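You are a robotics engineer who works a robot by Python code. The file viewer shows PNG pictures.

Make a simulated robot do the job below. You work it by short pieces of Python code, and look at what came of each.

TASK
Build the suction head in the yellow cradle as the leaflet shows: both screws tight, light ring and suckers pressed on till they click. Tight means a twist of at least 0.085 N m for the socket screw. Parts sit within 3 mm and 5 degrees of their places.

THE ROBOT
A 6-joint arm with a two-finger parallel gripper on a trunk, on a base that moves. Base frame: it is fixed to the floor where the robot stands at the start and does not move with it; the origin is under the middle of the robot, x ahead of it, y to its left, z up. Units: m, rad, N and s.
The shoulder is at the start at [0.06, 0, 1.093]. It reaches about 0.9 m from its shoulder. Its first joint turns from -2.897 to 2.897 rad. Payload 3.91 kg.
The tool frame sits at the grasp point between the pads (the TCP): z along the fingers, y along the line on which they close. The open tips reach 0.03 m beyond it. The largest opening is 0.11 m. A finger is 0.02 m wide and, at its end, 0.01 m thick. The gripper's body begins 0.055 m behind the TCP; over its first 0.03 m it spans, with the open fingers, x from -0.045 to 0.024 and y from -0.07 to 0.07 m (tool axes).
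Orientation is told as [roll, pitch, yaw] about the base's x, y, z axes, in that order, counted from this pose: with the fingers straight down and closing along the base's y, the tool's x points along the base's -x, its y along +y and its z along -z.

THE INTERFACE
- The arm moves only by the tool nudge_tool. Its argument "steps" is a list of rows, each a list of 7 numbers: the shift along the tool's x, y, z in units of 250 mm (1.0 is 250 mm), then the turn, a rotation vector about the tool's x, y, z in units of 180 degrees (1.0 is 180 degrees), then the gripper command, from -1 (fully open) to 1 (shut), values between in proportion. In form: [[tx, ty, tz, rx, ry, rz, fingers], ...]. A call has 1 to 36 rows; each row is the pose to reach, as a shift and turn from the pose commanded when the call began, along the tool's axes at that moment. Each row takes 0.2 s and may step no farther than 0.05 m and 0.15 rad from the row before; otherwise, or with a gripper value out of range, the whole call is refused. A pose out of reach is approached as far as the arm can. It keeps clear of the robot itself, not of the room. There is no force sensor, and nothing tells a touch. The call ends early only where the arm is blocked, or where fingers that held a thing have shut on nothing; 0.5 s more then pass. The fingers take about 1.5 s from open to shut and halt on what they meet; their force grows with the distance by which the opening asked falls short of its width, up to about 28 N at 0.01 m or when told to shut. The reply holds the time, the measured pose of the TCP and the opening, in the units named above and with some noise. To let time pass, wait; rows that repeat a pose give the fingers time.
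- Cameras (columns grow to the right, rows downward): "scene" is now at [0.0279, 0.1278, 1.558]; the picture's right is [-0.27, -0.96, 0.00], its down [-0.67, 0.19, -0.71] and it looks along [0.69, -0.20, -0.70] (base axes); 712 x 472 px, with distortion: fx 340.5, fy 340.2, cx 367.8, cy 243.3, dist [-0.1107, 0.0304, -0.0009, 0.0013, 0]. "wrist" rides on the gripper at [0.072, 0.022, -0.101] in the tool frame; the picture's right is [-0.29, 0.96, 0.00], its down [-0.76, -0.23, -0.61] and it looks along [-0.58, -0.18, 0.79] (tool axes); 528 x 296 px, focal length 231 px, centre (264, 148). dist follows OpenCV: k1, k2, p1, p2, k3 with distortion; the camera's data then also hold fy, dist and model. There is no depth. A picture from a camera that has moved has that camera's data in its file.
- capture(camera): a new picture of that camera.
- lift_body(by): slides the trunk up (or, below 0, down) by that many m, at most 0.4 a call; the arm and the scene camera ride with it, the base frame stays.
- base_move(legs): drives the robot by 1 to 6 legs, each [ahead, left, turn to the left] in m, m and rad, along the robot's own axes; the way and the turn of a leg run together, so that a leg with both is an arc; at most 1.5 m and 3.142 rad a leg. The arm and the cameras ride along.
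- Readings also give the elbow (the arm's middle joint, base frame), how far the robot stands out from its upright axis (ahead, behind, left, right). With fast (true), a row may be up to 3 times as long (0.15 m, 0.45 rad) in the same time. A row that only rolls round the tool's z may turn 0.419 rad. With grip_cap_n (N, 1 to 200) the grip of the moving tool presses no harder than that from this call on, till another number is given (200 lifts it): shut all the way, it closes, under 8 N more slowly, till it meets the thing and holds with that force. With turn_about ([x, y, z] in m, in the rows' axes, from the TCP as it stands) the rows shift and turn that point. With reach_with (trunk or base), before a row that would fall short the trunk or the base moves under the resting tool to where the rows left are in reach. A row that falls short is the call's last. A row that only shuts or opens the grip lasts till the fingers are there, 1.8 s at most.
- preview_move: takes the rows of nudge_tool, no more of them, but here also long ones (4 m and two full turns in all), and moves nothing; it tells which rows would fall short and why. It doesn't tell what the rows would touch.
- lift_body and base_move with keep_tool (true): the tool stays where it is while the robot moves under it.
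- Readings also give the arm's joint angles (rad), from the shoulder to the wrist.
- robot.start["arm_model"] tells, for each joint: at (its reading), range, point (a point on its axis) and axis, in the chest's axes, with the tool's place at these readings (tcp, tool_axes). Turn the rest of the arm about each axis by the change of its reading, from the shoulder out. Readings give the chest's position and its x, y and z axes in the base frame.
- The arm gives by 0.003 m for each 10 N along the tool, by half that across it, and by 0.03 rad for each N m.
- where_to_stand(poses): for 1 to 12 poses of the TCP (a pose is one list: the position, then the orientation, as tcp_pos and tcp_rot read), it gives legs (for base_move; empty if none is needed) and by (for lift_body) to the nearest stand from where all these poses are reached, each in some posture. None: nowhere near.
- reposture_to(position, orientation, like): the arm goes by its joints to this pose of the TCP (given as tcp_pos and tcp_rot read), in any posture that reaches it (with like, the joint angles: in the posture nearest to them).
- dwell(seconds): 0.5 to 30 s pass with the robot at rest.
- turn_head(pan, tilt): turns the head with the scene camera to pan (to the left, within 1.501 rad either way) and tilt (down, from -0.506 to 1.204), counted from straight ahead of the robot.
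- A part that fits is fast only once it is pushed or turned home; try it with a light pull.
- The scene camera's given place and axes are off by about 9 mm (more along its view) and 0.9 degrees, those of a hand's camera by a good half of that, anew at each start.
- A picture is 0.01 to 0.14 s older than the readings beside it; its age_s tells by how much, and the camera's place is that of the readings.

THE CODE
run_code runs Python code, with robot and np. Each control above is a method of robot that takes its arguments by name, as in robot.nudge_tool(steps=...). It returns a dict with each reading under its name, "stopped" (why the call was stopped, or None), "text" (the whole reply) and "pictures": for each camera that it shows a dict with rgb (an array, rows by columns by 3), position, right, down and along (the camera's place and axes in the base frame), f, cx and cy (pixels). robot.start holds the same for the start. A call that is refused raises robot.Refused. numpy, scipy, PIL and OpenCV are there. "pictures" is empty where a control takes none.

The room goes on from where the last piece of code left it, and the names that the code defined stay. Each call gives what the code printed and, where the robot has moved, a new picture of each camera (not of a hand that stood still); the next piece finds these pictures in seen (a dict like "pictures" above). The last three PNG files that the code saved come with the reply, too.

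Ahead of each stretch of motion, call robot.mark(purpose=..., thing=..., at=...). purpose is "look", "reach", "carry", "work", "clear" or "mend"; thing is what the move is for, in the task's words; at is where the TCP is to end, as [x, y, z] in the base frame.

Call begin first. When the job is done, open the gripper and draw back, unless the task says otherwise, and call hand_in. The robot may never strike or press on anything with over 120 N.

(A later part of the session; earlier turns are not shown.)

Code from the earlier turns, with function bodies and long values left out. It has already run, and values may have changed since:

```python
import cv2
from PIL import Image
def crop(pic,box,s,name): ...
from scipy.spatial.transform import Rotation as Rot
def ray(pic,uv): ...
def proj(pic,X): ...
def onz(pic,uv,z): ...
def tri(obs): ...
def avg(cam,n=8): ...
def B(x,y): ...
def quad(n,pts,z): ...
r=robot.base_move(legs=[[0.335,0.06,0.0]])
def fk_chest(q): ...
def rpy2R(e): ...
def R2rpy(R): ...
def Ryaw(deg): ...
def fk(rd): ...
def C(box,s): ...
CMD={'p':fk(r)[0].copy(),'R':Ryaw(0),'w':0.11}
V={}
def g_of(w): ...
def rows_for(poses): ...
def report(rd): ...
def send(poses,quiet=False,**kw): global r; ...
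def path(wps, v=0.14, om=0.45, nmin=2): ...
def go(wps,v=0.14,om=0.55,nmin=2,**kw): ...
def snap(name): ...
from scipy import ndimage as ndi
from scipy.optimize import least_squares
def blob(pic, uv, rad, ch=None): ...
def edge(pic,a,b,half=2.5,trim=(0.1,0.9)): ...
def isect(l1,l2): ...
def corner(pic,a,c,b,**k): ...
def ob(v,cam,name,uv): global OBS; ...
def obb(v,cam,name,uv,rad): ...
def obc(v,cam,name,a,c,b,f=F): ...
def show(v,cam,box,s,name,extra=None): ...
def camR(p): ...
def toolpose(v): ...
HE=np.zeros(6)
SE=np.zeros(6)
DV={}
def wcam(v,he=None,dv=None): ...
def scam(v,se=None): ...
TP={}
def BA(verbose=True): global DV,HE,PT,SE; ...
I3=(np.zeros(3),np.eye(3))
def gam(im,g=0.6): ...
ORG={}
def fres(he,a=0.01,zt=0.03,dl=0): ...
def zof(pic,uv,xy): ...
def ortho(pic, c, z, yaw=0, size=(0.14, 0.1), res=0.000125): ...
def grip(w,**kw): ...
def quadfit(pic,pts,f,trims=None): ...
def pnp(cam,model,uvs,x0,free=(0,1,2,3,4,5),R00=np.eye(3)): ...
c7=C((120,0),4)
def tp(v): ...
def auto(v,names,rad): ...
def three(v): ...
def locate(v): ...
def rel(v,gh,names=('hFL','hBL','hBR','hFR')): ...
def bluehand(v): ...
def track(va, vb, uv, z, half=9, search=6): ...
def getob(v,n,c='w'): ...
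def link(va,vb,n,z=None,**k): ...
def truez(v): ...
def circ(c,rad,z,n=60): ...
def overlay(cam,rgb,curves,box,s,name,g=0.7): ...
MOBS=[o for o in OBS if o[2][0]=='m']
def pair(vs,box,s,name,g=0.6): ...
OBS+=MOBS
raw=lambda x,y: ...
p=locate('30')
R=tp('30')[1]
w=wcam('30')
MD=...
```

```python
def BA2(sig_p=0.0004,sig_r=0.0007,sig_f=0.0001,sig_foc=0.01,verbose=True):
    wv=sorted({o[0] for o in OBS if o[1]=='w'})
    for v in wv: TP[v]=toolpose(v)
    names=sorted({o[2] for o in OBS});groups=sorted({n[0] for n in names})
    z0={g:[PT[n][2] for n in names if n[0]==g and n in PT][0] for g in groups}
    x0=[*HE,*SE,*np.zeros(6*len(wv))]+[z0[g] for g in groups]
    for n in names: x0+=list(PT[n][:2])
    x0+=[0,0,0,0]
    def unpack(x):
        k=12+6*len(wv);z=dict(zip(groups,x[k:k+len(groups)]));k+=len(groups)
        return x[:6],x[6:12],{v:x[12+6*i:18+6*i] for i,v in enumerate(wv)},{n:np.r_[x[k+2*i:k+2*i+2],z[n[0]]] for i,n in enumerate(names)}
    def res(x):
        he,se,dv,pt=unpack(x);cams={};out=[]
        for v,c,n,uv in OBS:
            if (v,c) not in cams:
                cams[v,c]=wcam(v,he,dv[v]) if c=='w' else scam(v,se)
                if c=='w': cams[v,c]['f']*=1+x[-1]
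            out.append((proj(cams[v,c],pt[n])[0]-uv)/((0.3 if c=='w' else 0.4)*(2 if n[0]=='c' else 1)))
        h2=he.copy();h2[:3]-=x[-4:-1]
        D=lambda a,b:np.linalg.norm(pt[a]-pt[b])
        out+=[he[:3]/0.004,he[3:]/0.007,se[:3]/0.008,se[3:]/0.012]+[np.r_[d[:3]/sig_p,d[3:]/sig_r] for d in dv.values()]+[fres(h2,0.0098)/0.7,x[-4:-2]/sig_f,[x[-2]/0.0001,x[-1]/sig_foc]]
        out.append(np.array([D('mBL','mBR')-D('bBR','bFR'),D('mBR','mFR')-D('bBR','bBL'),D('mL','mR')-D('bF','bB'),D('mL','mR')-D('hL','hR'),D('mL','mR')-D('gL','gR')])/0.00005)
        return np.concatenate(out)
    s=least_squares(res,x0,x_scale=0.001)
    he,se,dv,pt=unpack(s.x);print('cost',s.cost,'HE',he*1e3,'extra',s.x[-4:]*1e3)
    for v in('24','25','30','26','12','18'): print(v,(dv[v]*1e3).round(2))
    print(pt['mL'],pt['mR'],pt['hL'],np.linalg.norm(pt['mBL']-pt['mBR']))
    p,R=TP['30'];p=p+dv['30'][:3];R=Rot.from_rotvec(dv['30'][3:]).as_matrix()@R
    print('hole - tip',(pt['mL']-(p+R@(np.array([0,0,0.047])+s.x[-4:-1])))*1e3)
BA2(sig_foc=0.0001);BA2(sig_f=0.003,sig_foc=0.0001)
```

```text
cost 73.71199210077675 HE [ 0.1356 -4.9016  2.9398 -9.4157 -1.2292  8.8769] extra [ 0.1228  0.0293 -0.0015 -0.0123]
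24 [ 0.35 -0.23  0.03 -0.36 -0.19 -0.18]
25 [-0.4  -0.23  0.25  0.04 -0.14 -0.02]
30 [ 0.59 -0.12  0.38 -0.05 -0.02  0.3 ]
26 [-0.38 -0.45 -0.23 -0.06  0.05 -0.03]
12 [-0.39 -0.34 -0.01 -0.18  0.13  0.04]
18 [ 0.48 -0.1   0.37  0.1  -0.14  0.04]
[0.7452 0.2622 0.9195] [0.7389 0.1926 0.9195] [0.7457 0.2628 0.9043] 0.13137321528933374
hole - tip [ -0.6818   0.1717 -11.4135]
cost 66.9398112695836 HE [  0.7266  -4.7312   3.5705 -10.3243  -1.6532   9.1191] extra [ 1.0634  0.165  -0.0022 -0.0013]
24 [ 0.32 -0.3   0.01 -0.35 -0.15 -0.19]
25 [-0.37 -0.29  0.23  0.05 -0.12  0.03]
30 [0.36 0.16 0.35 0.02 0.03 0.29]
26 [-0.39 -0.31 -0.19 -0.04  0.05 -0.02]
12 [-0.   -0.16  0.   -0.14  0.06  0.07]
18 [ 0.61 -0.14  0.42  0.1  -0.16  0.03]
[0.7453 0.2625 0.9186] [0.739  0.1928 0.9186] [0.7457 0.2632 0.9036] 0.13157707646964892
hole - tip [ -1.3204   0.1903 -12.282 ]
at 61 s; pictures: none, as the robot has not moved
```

```python
go([([0.7443,0.2624,0.968],190,None),([0.7443,0.2624,0.960],190,None)],v=0.02);snap('31');three('31')
pair(['29','30','31'],(245,70,300,145),9,'a.png')
```

```text
t 61.8 stopped None open 0.0089 q [-0.525, 0.578, 0.0, 1.726, -0.002, 0.84, -2.786]
  cmd [0.7443 0.2624 0.96  ] [   0.    0. -170.] | read-cmd mm [2.1 0.5 1. ] [   0.29   -0.17 -170.23] | fk-cmd [-0.2  0.9  0.5] [   0.19   -0.13 -170.22] chest [0.3357, 0.0617, 1.0916]
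fk [0.7441 0.2633 0.9605] read [0.7464 0.2629 0.961 ] cam [0.7441 0.2631 0.9617] cmd [0.7443 0.2624 0.96  ] scene z 1.5578 elbow [0.5446, 0.1464, 1.4142] [-0.533, 0.057]
at 62 s; pictures: scene, wrist, a.png
```

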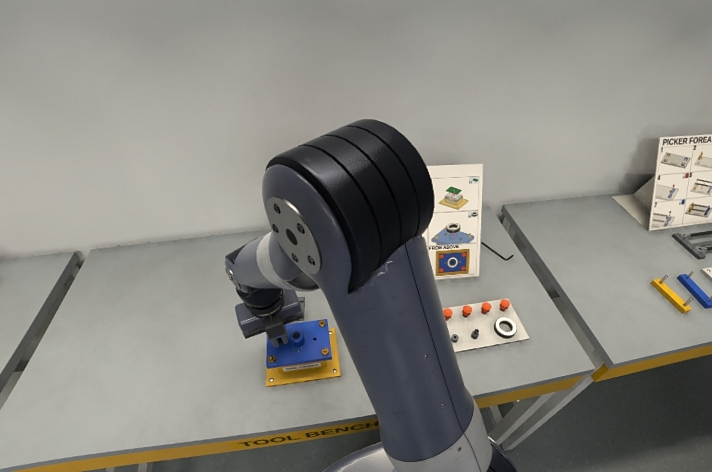

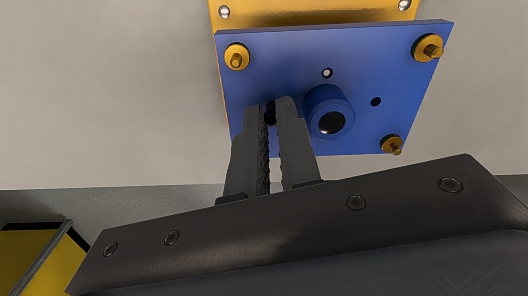

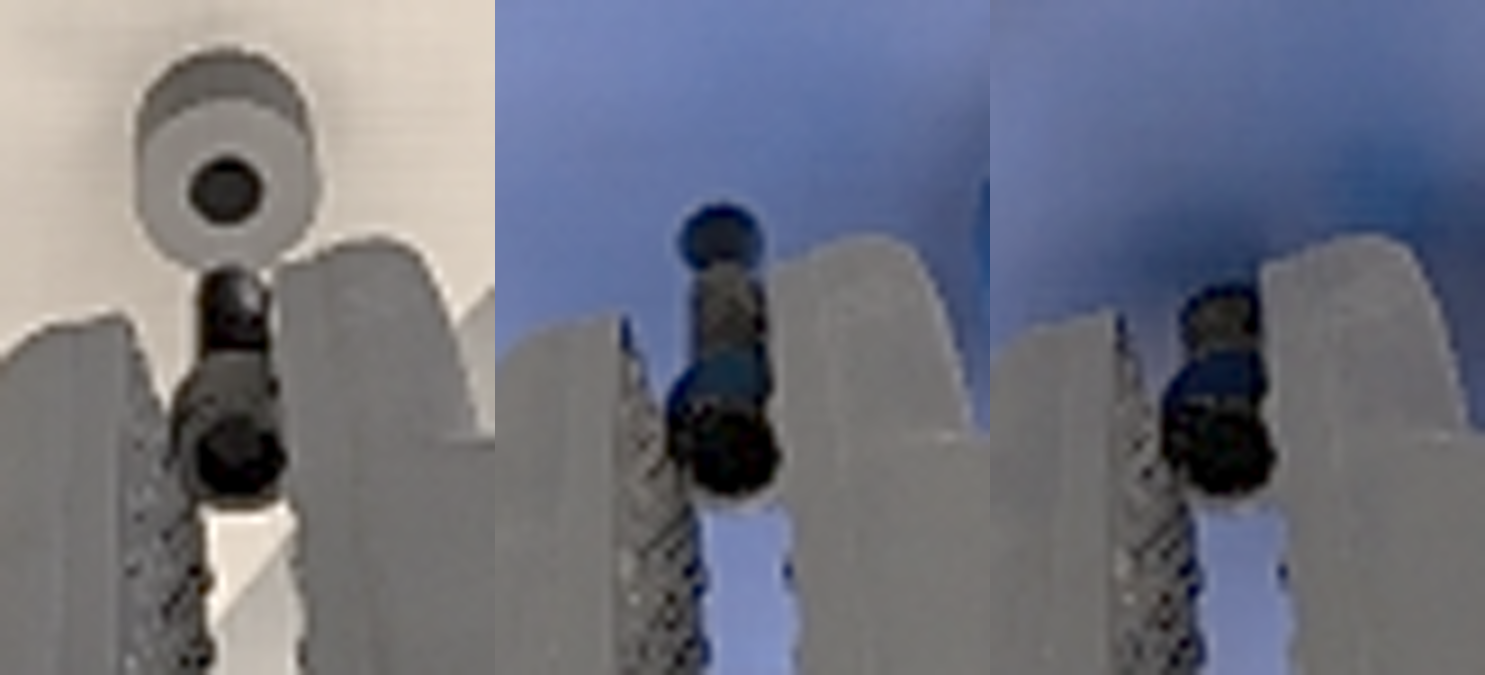

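```python
def handmask(w,extra=None):
    m=np.zeros((296,528),np.uint8);c=wcam(I3)
    cv2.fillPoly(m,[np.array([[60,296],[100,226],[465,150],[528,200],[528,296]])],1)
    for sg in(-1,1):
        for z0,z1,t,a in((0.03,0.0,0.0105,0.0105),(0.003,-0.06,0.016,0.0105),(-0.04,-0.06,0.02,0.016)):
            P=[[x,sg*(w/2+y),z] for x in(-a,a) for y in(-0.0005,t) for z in(z0,z1)]
            cv2.fillConvexPoly(m,cv2.convexHull(proj(c,P).round().astype(np.int32)),1)
    if extra is not None: cv2.fillConvexPoly(m,cv2.convexHull(proj(c,extra).round().astype(np.int32)),1)
    return cv2.dilate(m,np.ones((7,7),np.uint8))
PC=np.array([0.7422,0.2277,0.918]);PYAW=-5.2
def plate2w(X): return PC+np.atleast_2d(X)@Rot.from_euler('z',PYAW,degrees=True).as_matrix().T
def edge_samples(campos,holes=True):
    c=Rot.from_euler('z',-PYAW,degrees=True).apply(campos-PC);S=[]
    for ax,sg in((0,1),(0,-1),(1,1),(1,-1)):
        h=(0.046,0.066);vis=sg*c[ax]>h[ax]
        for s in np.arange(-h[1-ax]+0.002,h[1-ax]-0.001,0.001):
            X=np.zeros(3);X[ax]=sg*h[ax];X[1-ax]=s;X[2]=-0.010 if vis else 0;T=np.zeros(3);T[1-ax]=1;S.append((X,T))
    for cx,cy,rr,z,n in[(0,0,0.008,0.024,60)]+([(0.021,0,0.0034,0,16),(-0.021,0,0.0034,0,16)] if holes else []):
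        for a in np.linspace(0,2*np.pi,n,endpoint=False): S.append((np.array([cx+rr*np.cos(a),cy+rr*np.sin(a),z]),np.array([-np.sin(a),np.cos(a),0])))
    X=plate2w([s[0] for s in S]);return X,plate2w([s[0]+1e-4*s[1] for s in S])
def fitplate(v,draw=None,extra=None,verbose=True):
    p0,R0_=toolpose(v);im=V[v]['w']['rgb'].astype(float);mask=handmask(V[v]['rd']['opening'],extra);x=np.zeros(6)
    cam=lambda x:wcam((p0+x[:3],Rot.from_rotvec(x[3:]).as_matrix()@R0_))
    X,X2=edge_samples(cam(x)['position'],False)
    for half in(4,2.5,1.5):
        u=proj(cam(x),X);t=proj(cam(x),X2)-u;n=np.c_[-t[:,1],t[:,0]];n/=np.linalg.norm(n,axis=1)[:,None]
        ok=(u[:,0]>3)&(u[:,0]<524)&(u[:,1]>3)&(u[:,1]<292);ok[ok]=mask[u[ok,1].astype(int),u[ok,0].astype(int)]==0
        g=np.arange(-half-1.5,half+1.51,0.1);q=u[ok,None]+g[None,:,None]*n[ok,None]
        pr=np.stack([ndi.map_coordinates(im[...,c],[q[...,1],q[...,0]],order=1,mode='nearest') for c in range(3)],-1)
        d=np.linalg.norm(ndi.gaussian_filter1d(pr,5,axis=1,order=1,mode='nearest'),axis=2)[:,15:-15];k=d.argmax(1);good=(k>0)&(k<d.shape[1]-1)
        m=(u[ok]+g[15:-15][k,None]*n[ok])[good];nn=n[ok][good];Xo=X[ok][good]
        f=lambda x:np.r_[((proj(cam(x),Xo)-m)*nn).sum(1)/1.0,x[3:5]/0.001,x[5]/0.02,x[:3]/0.01]
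        s=least_squares(f,x,loss='soft_l1',f_scale=0.3,x_scale=0.001);x=s.x
    p=p0+x[:3];R=Rot.from_rotvec(x[3:]).as_matrix()@R0_;V[v]['fit']=(p,R)
    if verbose: print(v,'fit',p,np.degrees(R2rpy(R)).round(2),'fit-cmd',((p-V[v]['cmd']['p'])*1e3).round(2),'tip',p+R@[0,0,0.028],'n',len(Xo),'med res',np.median(np.abs(s.fun)).round(2))
    if draw: overlay(cam(x),V[v]['w']['rgb'],[np.array([a,a+1e-4]) for a in Xo],(120,0,460,200),3.5,draw)
    return p,R
for v in('24','25','30'): fitplate(v)
fitplate('31','a.png');HL=plate2w([0,0.035,0])[0];HR=plate2w([0,-0.035,0])[0];print(HL,HR)
```

```text
24 fit [0.7424 0.2279 0.9384] [ -0.26   0.05 -95.32] fit-cmd [ 0.78  1.05 -0.37] tip [0.7423 0.2279 0.9104] n 296 med res 0.1
25 fit [0.7413 0.2223 0.9957] [ -0.11   0.05 -93.05] fit-cmd [0.28 0.29 0.68] tip [0.7412 0.2223 0.9677] n 380 med res 0.1
30 fit [0.7462 0.2627 0.977 ] [   0.19   -0.21 -170.23] fit-cmd [ 0.87  0.47 -0.02] tip [0.7461 0.2626 0.949 ] n 409 med res 0.19
31 fit [0.745  0.2631 0.9603] [   0.22   -0.14 -170.25] fit-cmd [0.71 0.74 0.3 ] tip [0.745  0.263  0.9323] n 394 med res 0.19
[0.7454 0.2626 0.918 ] [0.739  0.1928 0.918 ]
at 62 s; pictures: a.png
```

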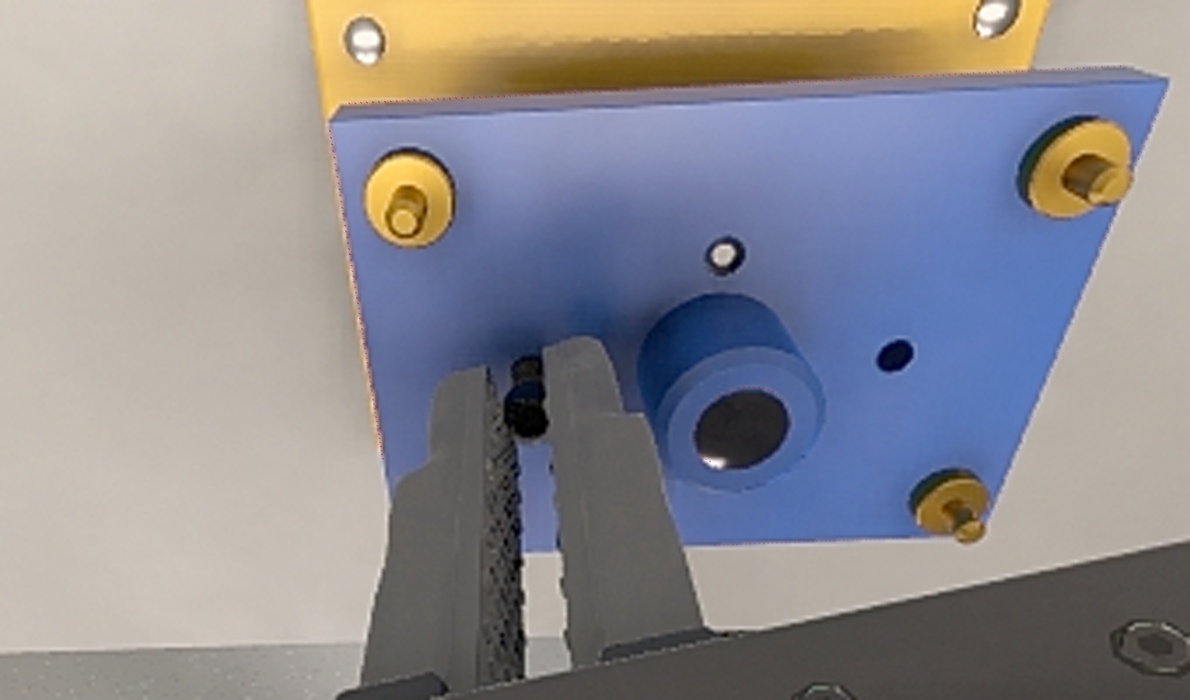

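```python
go([([0.7446,0.2620,0.951],190,None)],v=0.015);snap('32');three('32');fitplate('32')
pair(['30','31','32'],(245,70,300,145),9,'a.png')
```

```text
t 62.8 stopped None open 0.0089 q [-0.525, 0.597, 0.0, 1.731, -0.002, 0.815, -2.784]
  cmd [0.7446 0.262  0.951 ] [   0.    0. -170.] | read-cmd mm [-0.6  1.3  2.7] [   0.29   -0.17 -170.23] | fk-cmd [-0.1  1.3  0.7] [   0.16   -0.07 -170.34] chest [0.3358, 0.0616, 1.0916]
fk [0.7445 0.2633 0.9517] read [0.744  0.2633 0.9537] cam [0.7447 0.262  0.9526] cmd [0.7446 0.262  0.951 ] scene z 1.5579 elbow [0.5519, 0.1511, 1.4091] [-0.533, 0.057]
32 fit [0.7456 0.2627 0.9518] [   0.19   -0.13 -170.56] fit-cmd [0.97 0.68 0.79] tip [0.7455 0.2626 0.9238] n 383 med res 0.2
at 63 s; pictures: scene, wrist, a.png
```

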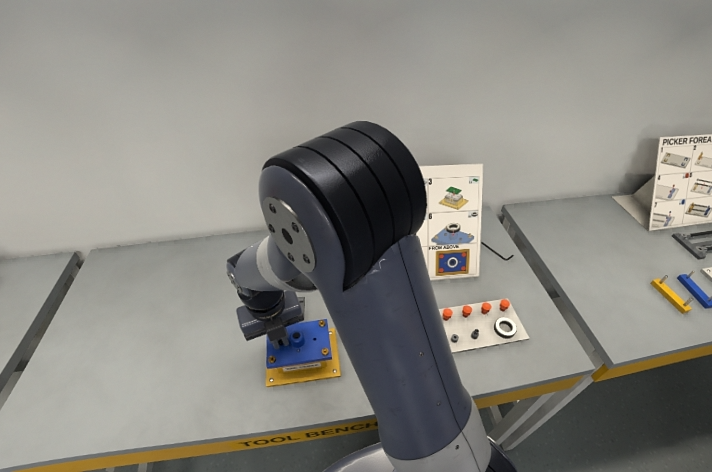

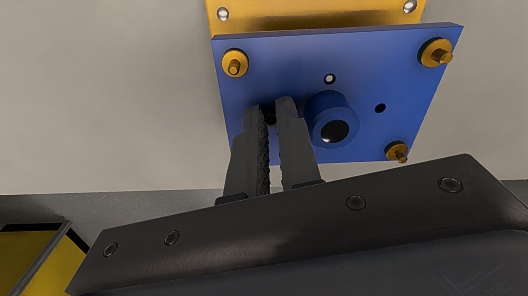

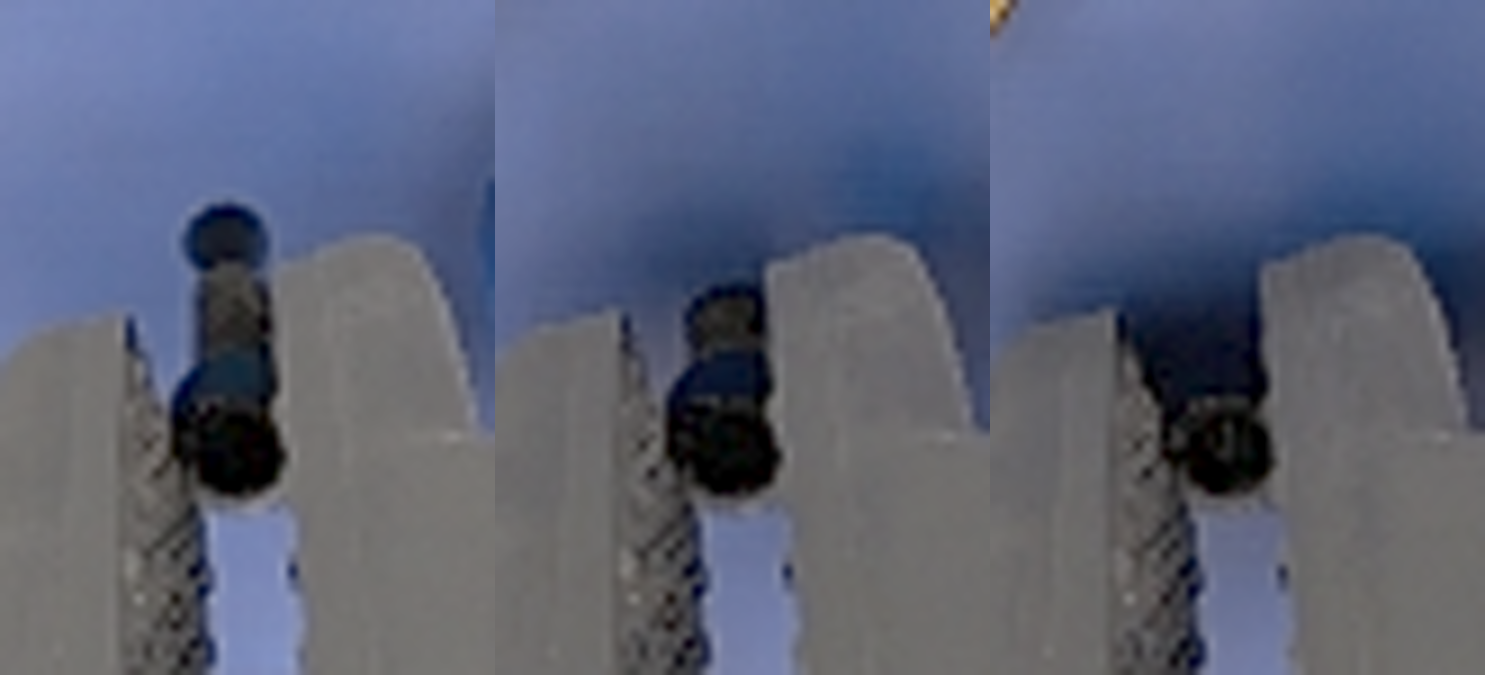

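```python
def rollrows(deg,step=0.35,p=None,w=None,R=None):
    p=CMD['p'] if p is None else np.array(p);w=CMD['w'] if w is None else w;R=CMD['R'] if R is None else R
    A=np.radians(deg);n=max(2,int(np.ceil(abs(A)/step))+1)
    while True:
        vel=np.minimum(1,(np.minimum(np.arange(n),np.arange(n)[::-1])+0.7)/2);a=np.cumsum(vel)/vel.sum()*A
        if np.abs(np.diff(np.r_[0,a])).max()<=step: break
        n+=1
    return [(p,Rot.from_euler('z',t).as_matrix()@R,w) for t in a]
robot.mark(purpose='work',thing='first screw',at=[0.7454,0.2626,0.949])
send([(np.array([0.7446,0.2620,0.9498]),CMD['R'],0)]);snap('33');fitplate('33')
ps=rollrows(-160,0.25);print(robot.preview_move(steps=rows_for(ps))['text'])
send(ps);snap('34');three('34');fitplate('34')
pair(['32','33','34'],(245,70,300,145),9,'a.png',0.45)
```

```text
t 63.1 stopped None open 0.0089 q [-0.525, 0.597, 0.0, 1.731, -0.003, 0.815, -2.784]
  cmd [0.7446 0.262  0.9498] [   0.    0. -170.] | read-cmd mm [-0.6  1.3  3.9] [   0.29   -0.17 -170.23] | fk-cmd [-0.1  1.   2. ] [   0.19   -0.06 -170.3 ] chest [0.3358, 0.0615, 1.0917]
33 fit [0.7456 0.2627 0.9518] [   0.21   -0.11 -170.56] fit-cmd [0.97 0.69 1.97] tip [0.7455 0.2626 0.9238] n 383 med res 0.2
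every row is in reach
t 66.1 stopped None open 0.0087 q [-0.524, 0.595, 0.0, 1.735, 0.0, 0.805, -0.007]
  cmd [0.7446 0.262  0.9498] [ 0.  0. 30.] | read-cmd mm [1.6 0.8 2.3] [-0.06 -0.29 30.42] | fk-cmd [0.3 1.6 1.8] [-0.05 -0.33 30.42] chest [0.3358, 0.0617, 1.0916]
fk [0.7449 0.2636 0.9516] read [0.7462 0.2628 0.9521] cam [0.747  0.2621 0.9524] cmd [0.7446 0.262  0.9498] scene z 1.5578 elbow [0.5519, 0.1511, 1.4091] [-0.533, 0.057]
34 fit [0.7458 0.2627 0.9514] [-0.14 -0.37 29.93] fit-cmd [1.21 0.72 1.59] tip [0.746  0.2628 0.9234] n 331 med res 0.19
at 66 s; pictures: scene, wrist, a.png
```

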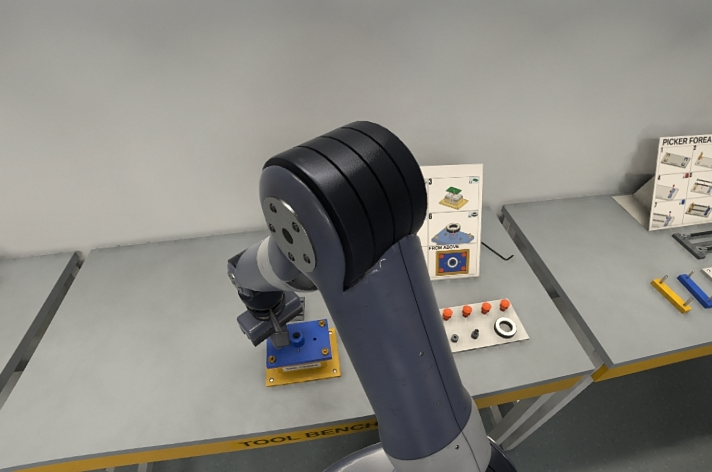

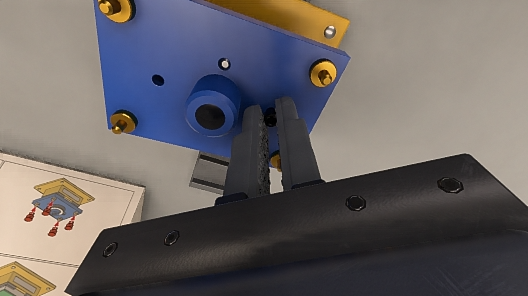

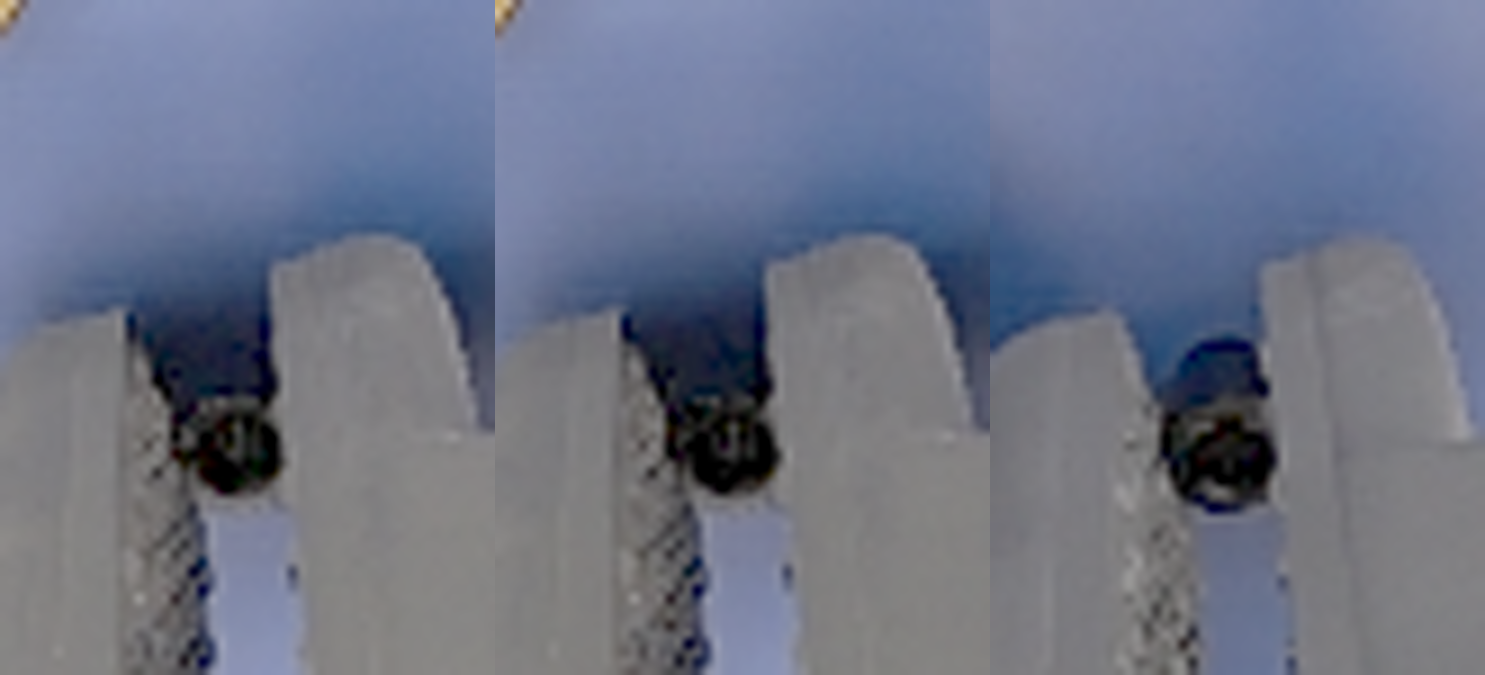

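```python
ps=rollrows(-163,0.3);print(robot.preview_move(steps=rows_for(ps))['text'])
send(ps);snap('35');three('35');fitplate('35')
pair(['33','34','35'],(245,70,300,145),9,'a.png',0.45)
```

```text
every row is in reach
t 69.0 stopped None open 0.0087 q [-0.525, 0.597, 0.0, 1.733, -0.005, 0.81, 2.85]
  cmd [0.7446 0.262  0.9498] [   0.    0. -133.] | read-cmd mm [1.4 0.5 1.3] [   0.23   -0.23 -132.93] | fk-cmd [0.3 0.9 1.4] [   0.24   -0.03 -133.02] chest [0.3359, 0.0615, 1.0916]
fk [0.7449 0.2629 0.9512] read [0.746  0.2625 0.9511] cam [0.7447 0.2624 0.9512] cmd [0.7446 0.262  0.9498] scene z 1.5578 elbow [0.5514, 0.1486, 1.4105] [-0.533, 0.057]
35 fit [0.7459 0.2627 0.9508] [   0.21   -0.11 -133.22] fit-cmd [1.26 0.7  1.03] tip [0.7459 0.2626 0.9228] n 262 med res 0.11
at 69 s; pictures: scene, wrist, a.png
```

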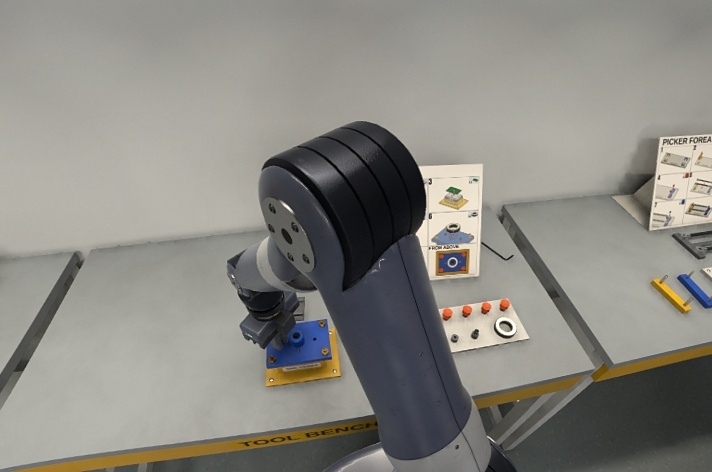

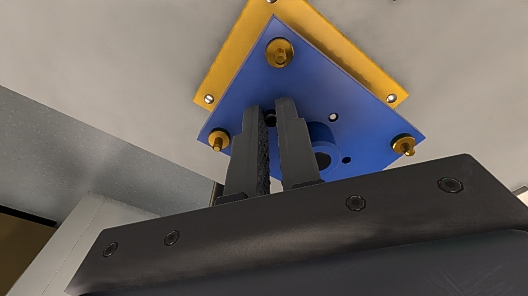

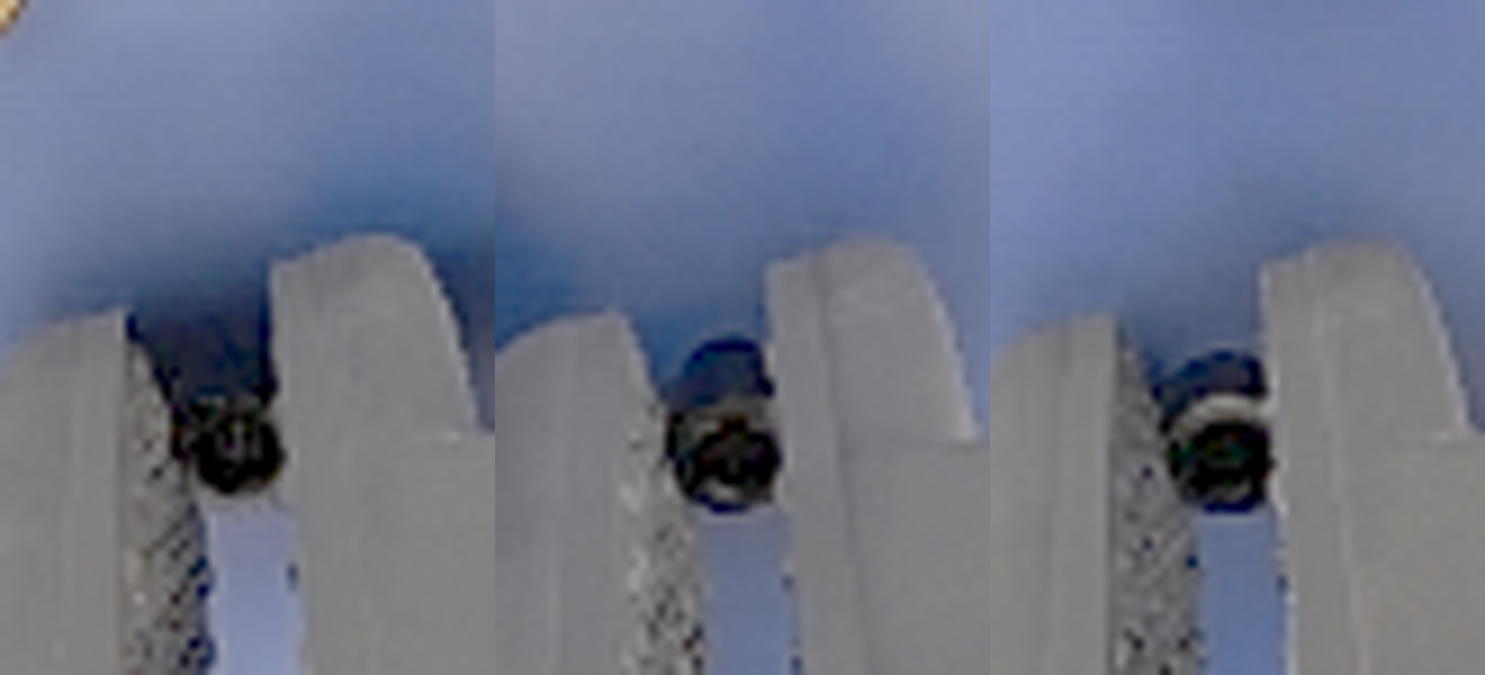

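```python
def rows_for(poses):
    rows=[];prev=np.zeros(3)
    for p,R,w in poses:
        t=CMD['R'].T@(np.array(p)-CMD['p'])/0.25
        rv=Rot.from_matrix(CMD['R'].T@R).as_rotvec()/np.pi;n=np.linalg.norm(rv)
        if n>1e-6:
            alt=rv-2*rv/n
            if np.linalg.norm(alt-prev)<np.linalg.norm(rv-prev): rv=alt
        prev=rv;rows.append([*map(float,np.round(t,7)),*map(float,np.round(rv,7)),g_of(w)])
    return rows
def roll(deg,step=0.38,**kw):
    ps=rollrows(deg,step);pv=robot.preview_move(steps=rows_for(ps))['text']
    if 'every row is in reach' not in pv: raise RuntimeError(pv)
    return send(ps,**kw)
grip(0.014);snap('36');fitplate('36')
assert r['opening']<0.015
roll(325);snap('37');fitplate('37')
pair(['35','36','37'],(245,70,300,145),9,'a.png',0.45)
```

```text
t 69.5 stopped None open 0.0141 q [-0.527, 0.599, 0.0, 1.735, -0.005, 0.808, 2.852]
  cmd [0.7446 0.262  0.9498] [   0.    0. -133.] | read-cmd mm [0.4 0.9 1.3] [   0.23   -0.23 -133.04] | fk-cmd [-1.   1.4  0.2] [   0.22   -0.13 -133.01] chest [0.3357, 0.0617, 1.0916]
36 fit [0.7449 0.2629 0.9502] [   0.22   -0.18 -133.18] fit-cmd [0.31 0.91 0.44] tip [0.7449 0.2628 0.9222] n 262 med res 0.18
t 73.3 stopped None open 0.0139 q [-0.525, 0.597, 0.0, 1.738, -0.003, 0.803, -2.827]
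  cmd [0.7446 0.262  0.9498] [   0.    0. -168.] | read-cmd mm [0.9 0.4 1.3] [   0.17    0.17 -167.76] | fk-cmd [-0.7  0.9  0.3] [   0.11    0.21 -167.83] chest [0.3358, 0.0617, 1.0916]
37 fit [0.7454 0.2622 0.9502] [   0.13    0.14 -169.17] fit-cmd [0.79 0.19 0.39] tip [0.7455 0.2621 0.9222] n 343 med res 0.19
at 73 s; pictures: scene, wrist, a.png
```

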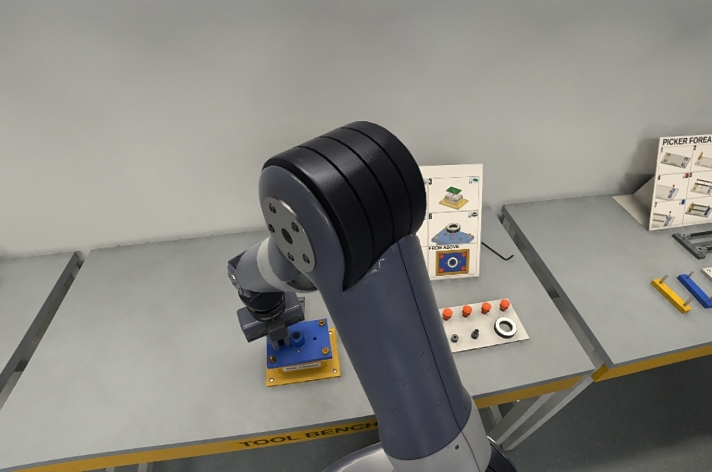

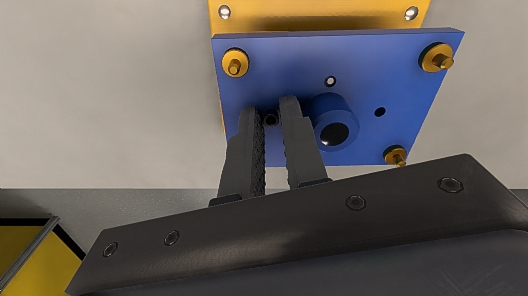

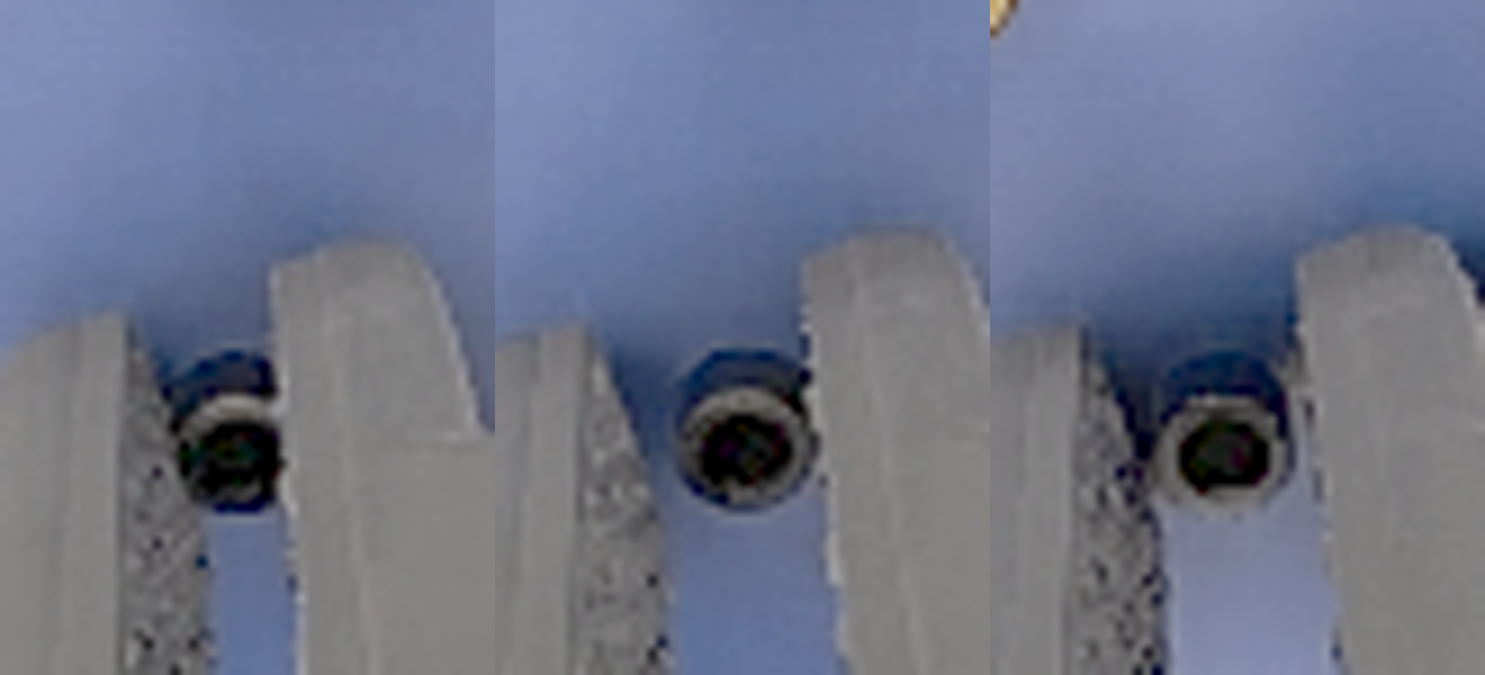

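```python
send([(np.array([0.7450,0.2621,0.9496]),CMD['R'],0.014),(np.array([0.7450,0.2621,0.9496]),CMD['R'],0)]);snap('38');fitplate('38')
roll(-325,0.33);snap('39');fitplate('39')
pair(['37','38','39'],(245,70,300,145),9,'a.png',0.45)
```

```text
t 73.9 stopped None open 0.009 q [-0.522, 0.6, 0.0, 1.731, 0.003, 0.812, -2.836]
  cmd [0.745  0.2621 0.9496] [   0.    0. -168.] | read-cmd mm [0.5 0.9 2. ] [  -0.11   -0.34 -167.82] | fk-cmd [-0.3  1.   0.9] [  -0.04   -0.14 -167.72] chest [0.3356, 0.0617, 1.0916]
38 fit [0.7456 0.2624 0.9502] [  -0.06   -0.3  -169.06] fit-cmd [0.56 0.3  0.6 ] tip [0.7454 0.2624 0.9222] n 359 med res 0.2
t 78.1 stopped None open 0.0084 q [-0.524, 0.599, 0.0, 1.735, 0.0, 0.808, 2.848]
  cmd [0.745  0.2621 0.9496] [   0.    0. -133.] | read-cmd mm [0.9 1.  2.1] [  -0.06   -0.11 -133.27] | fk-cmd [-1.1  0.7  0.4] [   0.01   -0.08 -133.16] chest [0.3358, 0.0615, 1.0916]
39 fit [0.7448 0.2622 0.9501] [  -0.02   -0.08 -132.15] fit-cmd [-0.22  0.1   0.54] tip [0.7447 0.2622 0.9221] n 264 med res 0.16
at 78 s; pictures: scene, wrist, a.png
```

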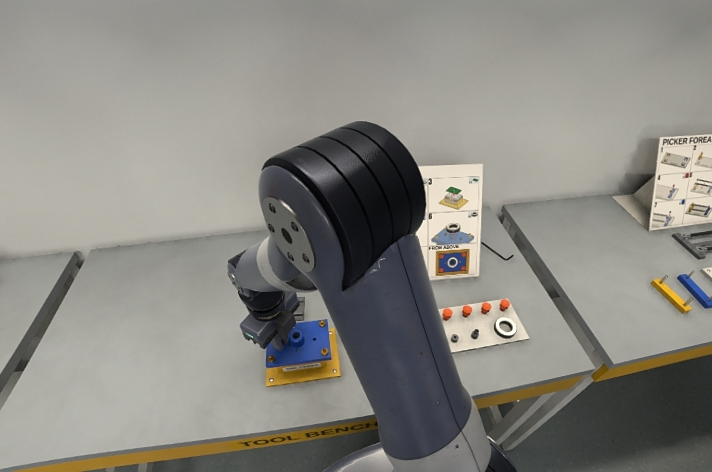

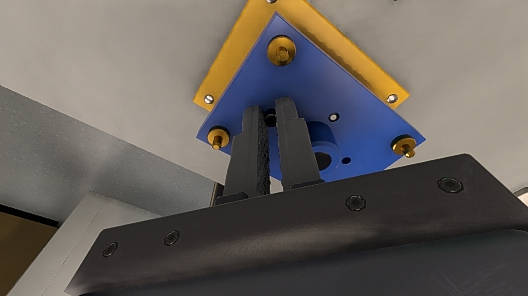

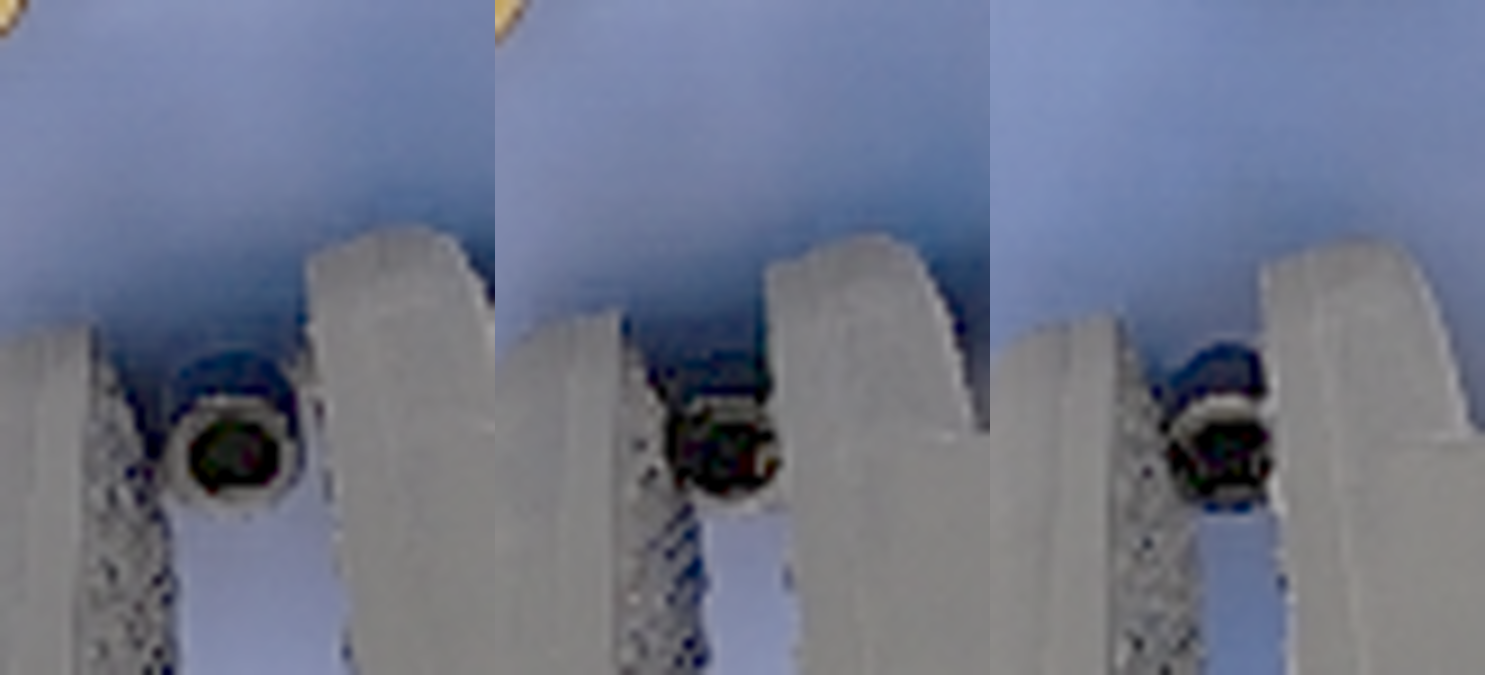

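```python
p=np.array([0.7450,0.2621,0.9511])
send([(CMD['p'],CMD['R'],0.014),(p,CMD['R'],0.014)]);snap('40');fitplate('40');three('40')
V['40']['w']['rgb']=avg('wrist',10)['rgb']
tiles=[]
for v in ['26','27','40','17']:
    w=V[v]['rd']['opening'];row=[]
    for sg in(-1,1):
        uv=proj(wcam(I3),[[0.01,sg*w/2,0.03],[-0.01,sg*w/2,0.03]]);c=uv.mean(0).round().astype(int)-20;ORG[v,sg]=c
        t=cv2.resize(gam(V[v]['w']['rgb'][c[1]:c[1]+40,c[0]:c[0]+40]),None,fx=10,fy=10,interpolation=cv2.INTER_CUBIC)
        for p in uv: cv2.drawMarker(t,tuple(int(x) for x in (p-c+0.5)*10),(255,0,0),cv2.MARKER_CROSS,7,1)
        row.append(t)
    tiles.append(np.vstack(row))
Image.fromarray(np.hstack(tiles)).save('b.png')
pair(['36','37','40'],(255,100,288,135),15,'a.png',0.45)
```

```text
t 78.9 stopped None open 0.0136 q [-0.522, 0.599, 0.0, 1.733, 0.0, 0.81, 2.843]
  cmd [0.745  0.2621 0.9511] [   0.    0. -133.] | read-cmd mm [0.8 0.9 0.7] [   0.      0.   -132.87] | fk-cmd [-0.3  0.4 -0.8] [   0.02   -0.08 -132.98] chest [0.3357, 0.0617, 1.0915]
40 fit [0.7448 0.262  0.9503] [   0.02   -0.07 -132.24] fit-cmd [-0.18 -0.14 -0.84] tip [0.7448 0.2619 0.9223] n 252 med res 0.15
fk [0.7447 0.2625 0.9503] read [0.7458 0.263  0.9518] cam [0.7449 0.2621 0.9513] cmd [0.745  0.2621 0.9511] scene z 1.5578 elbow [0.5514, 0.1487, 1.4084] [-0.533, 0.057]
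at 79 s; pictures: scene, wrist, b.png, a.png
```

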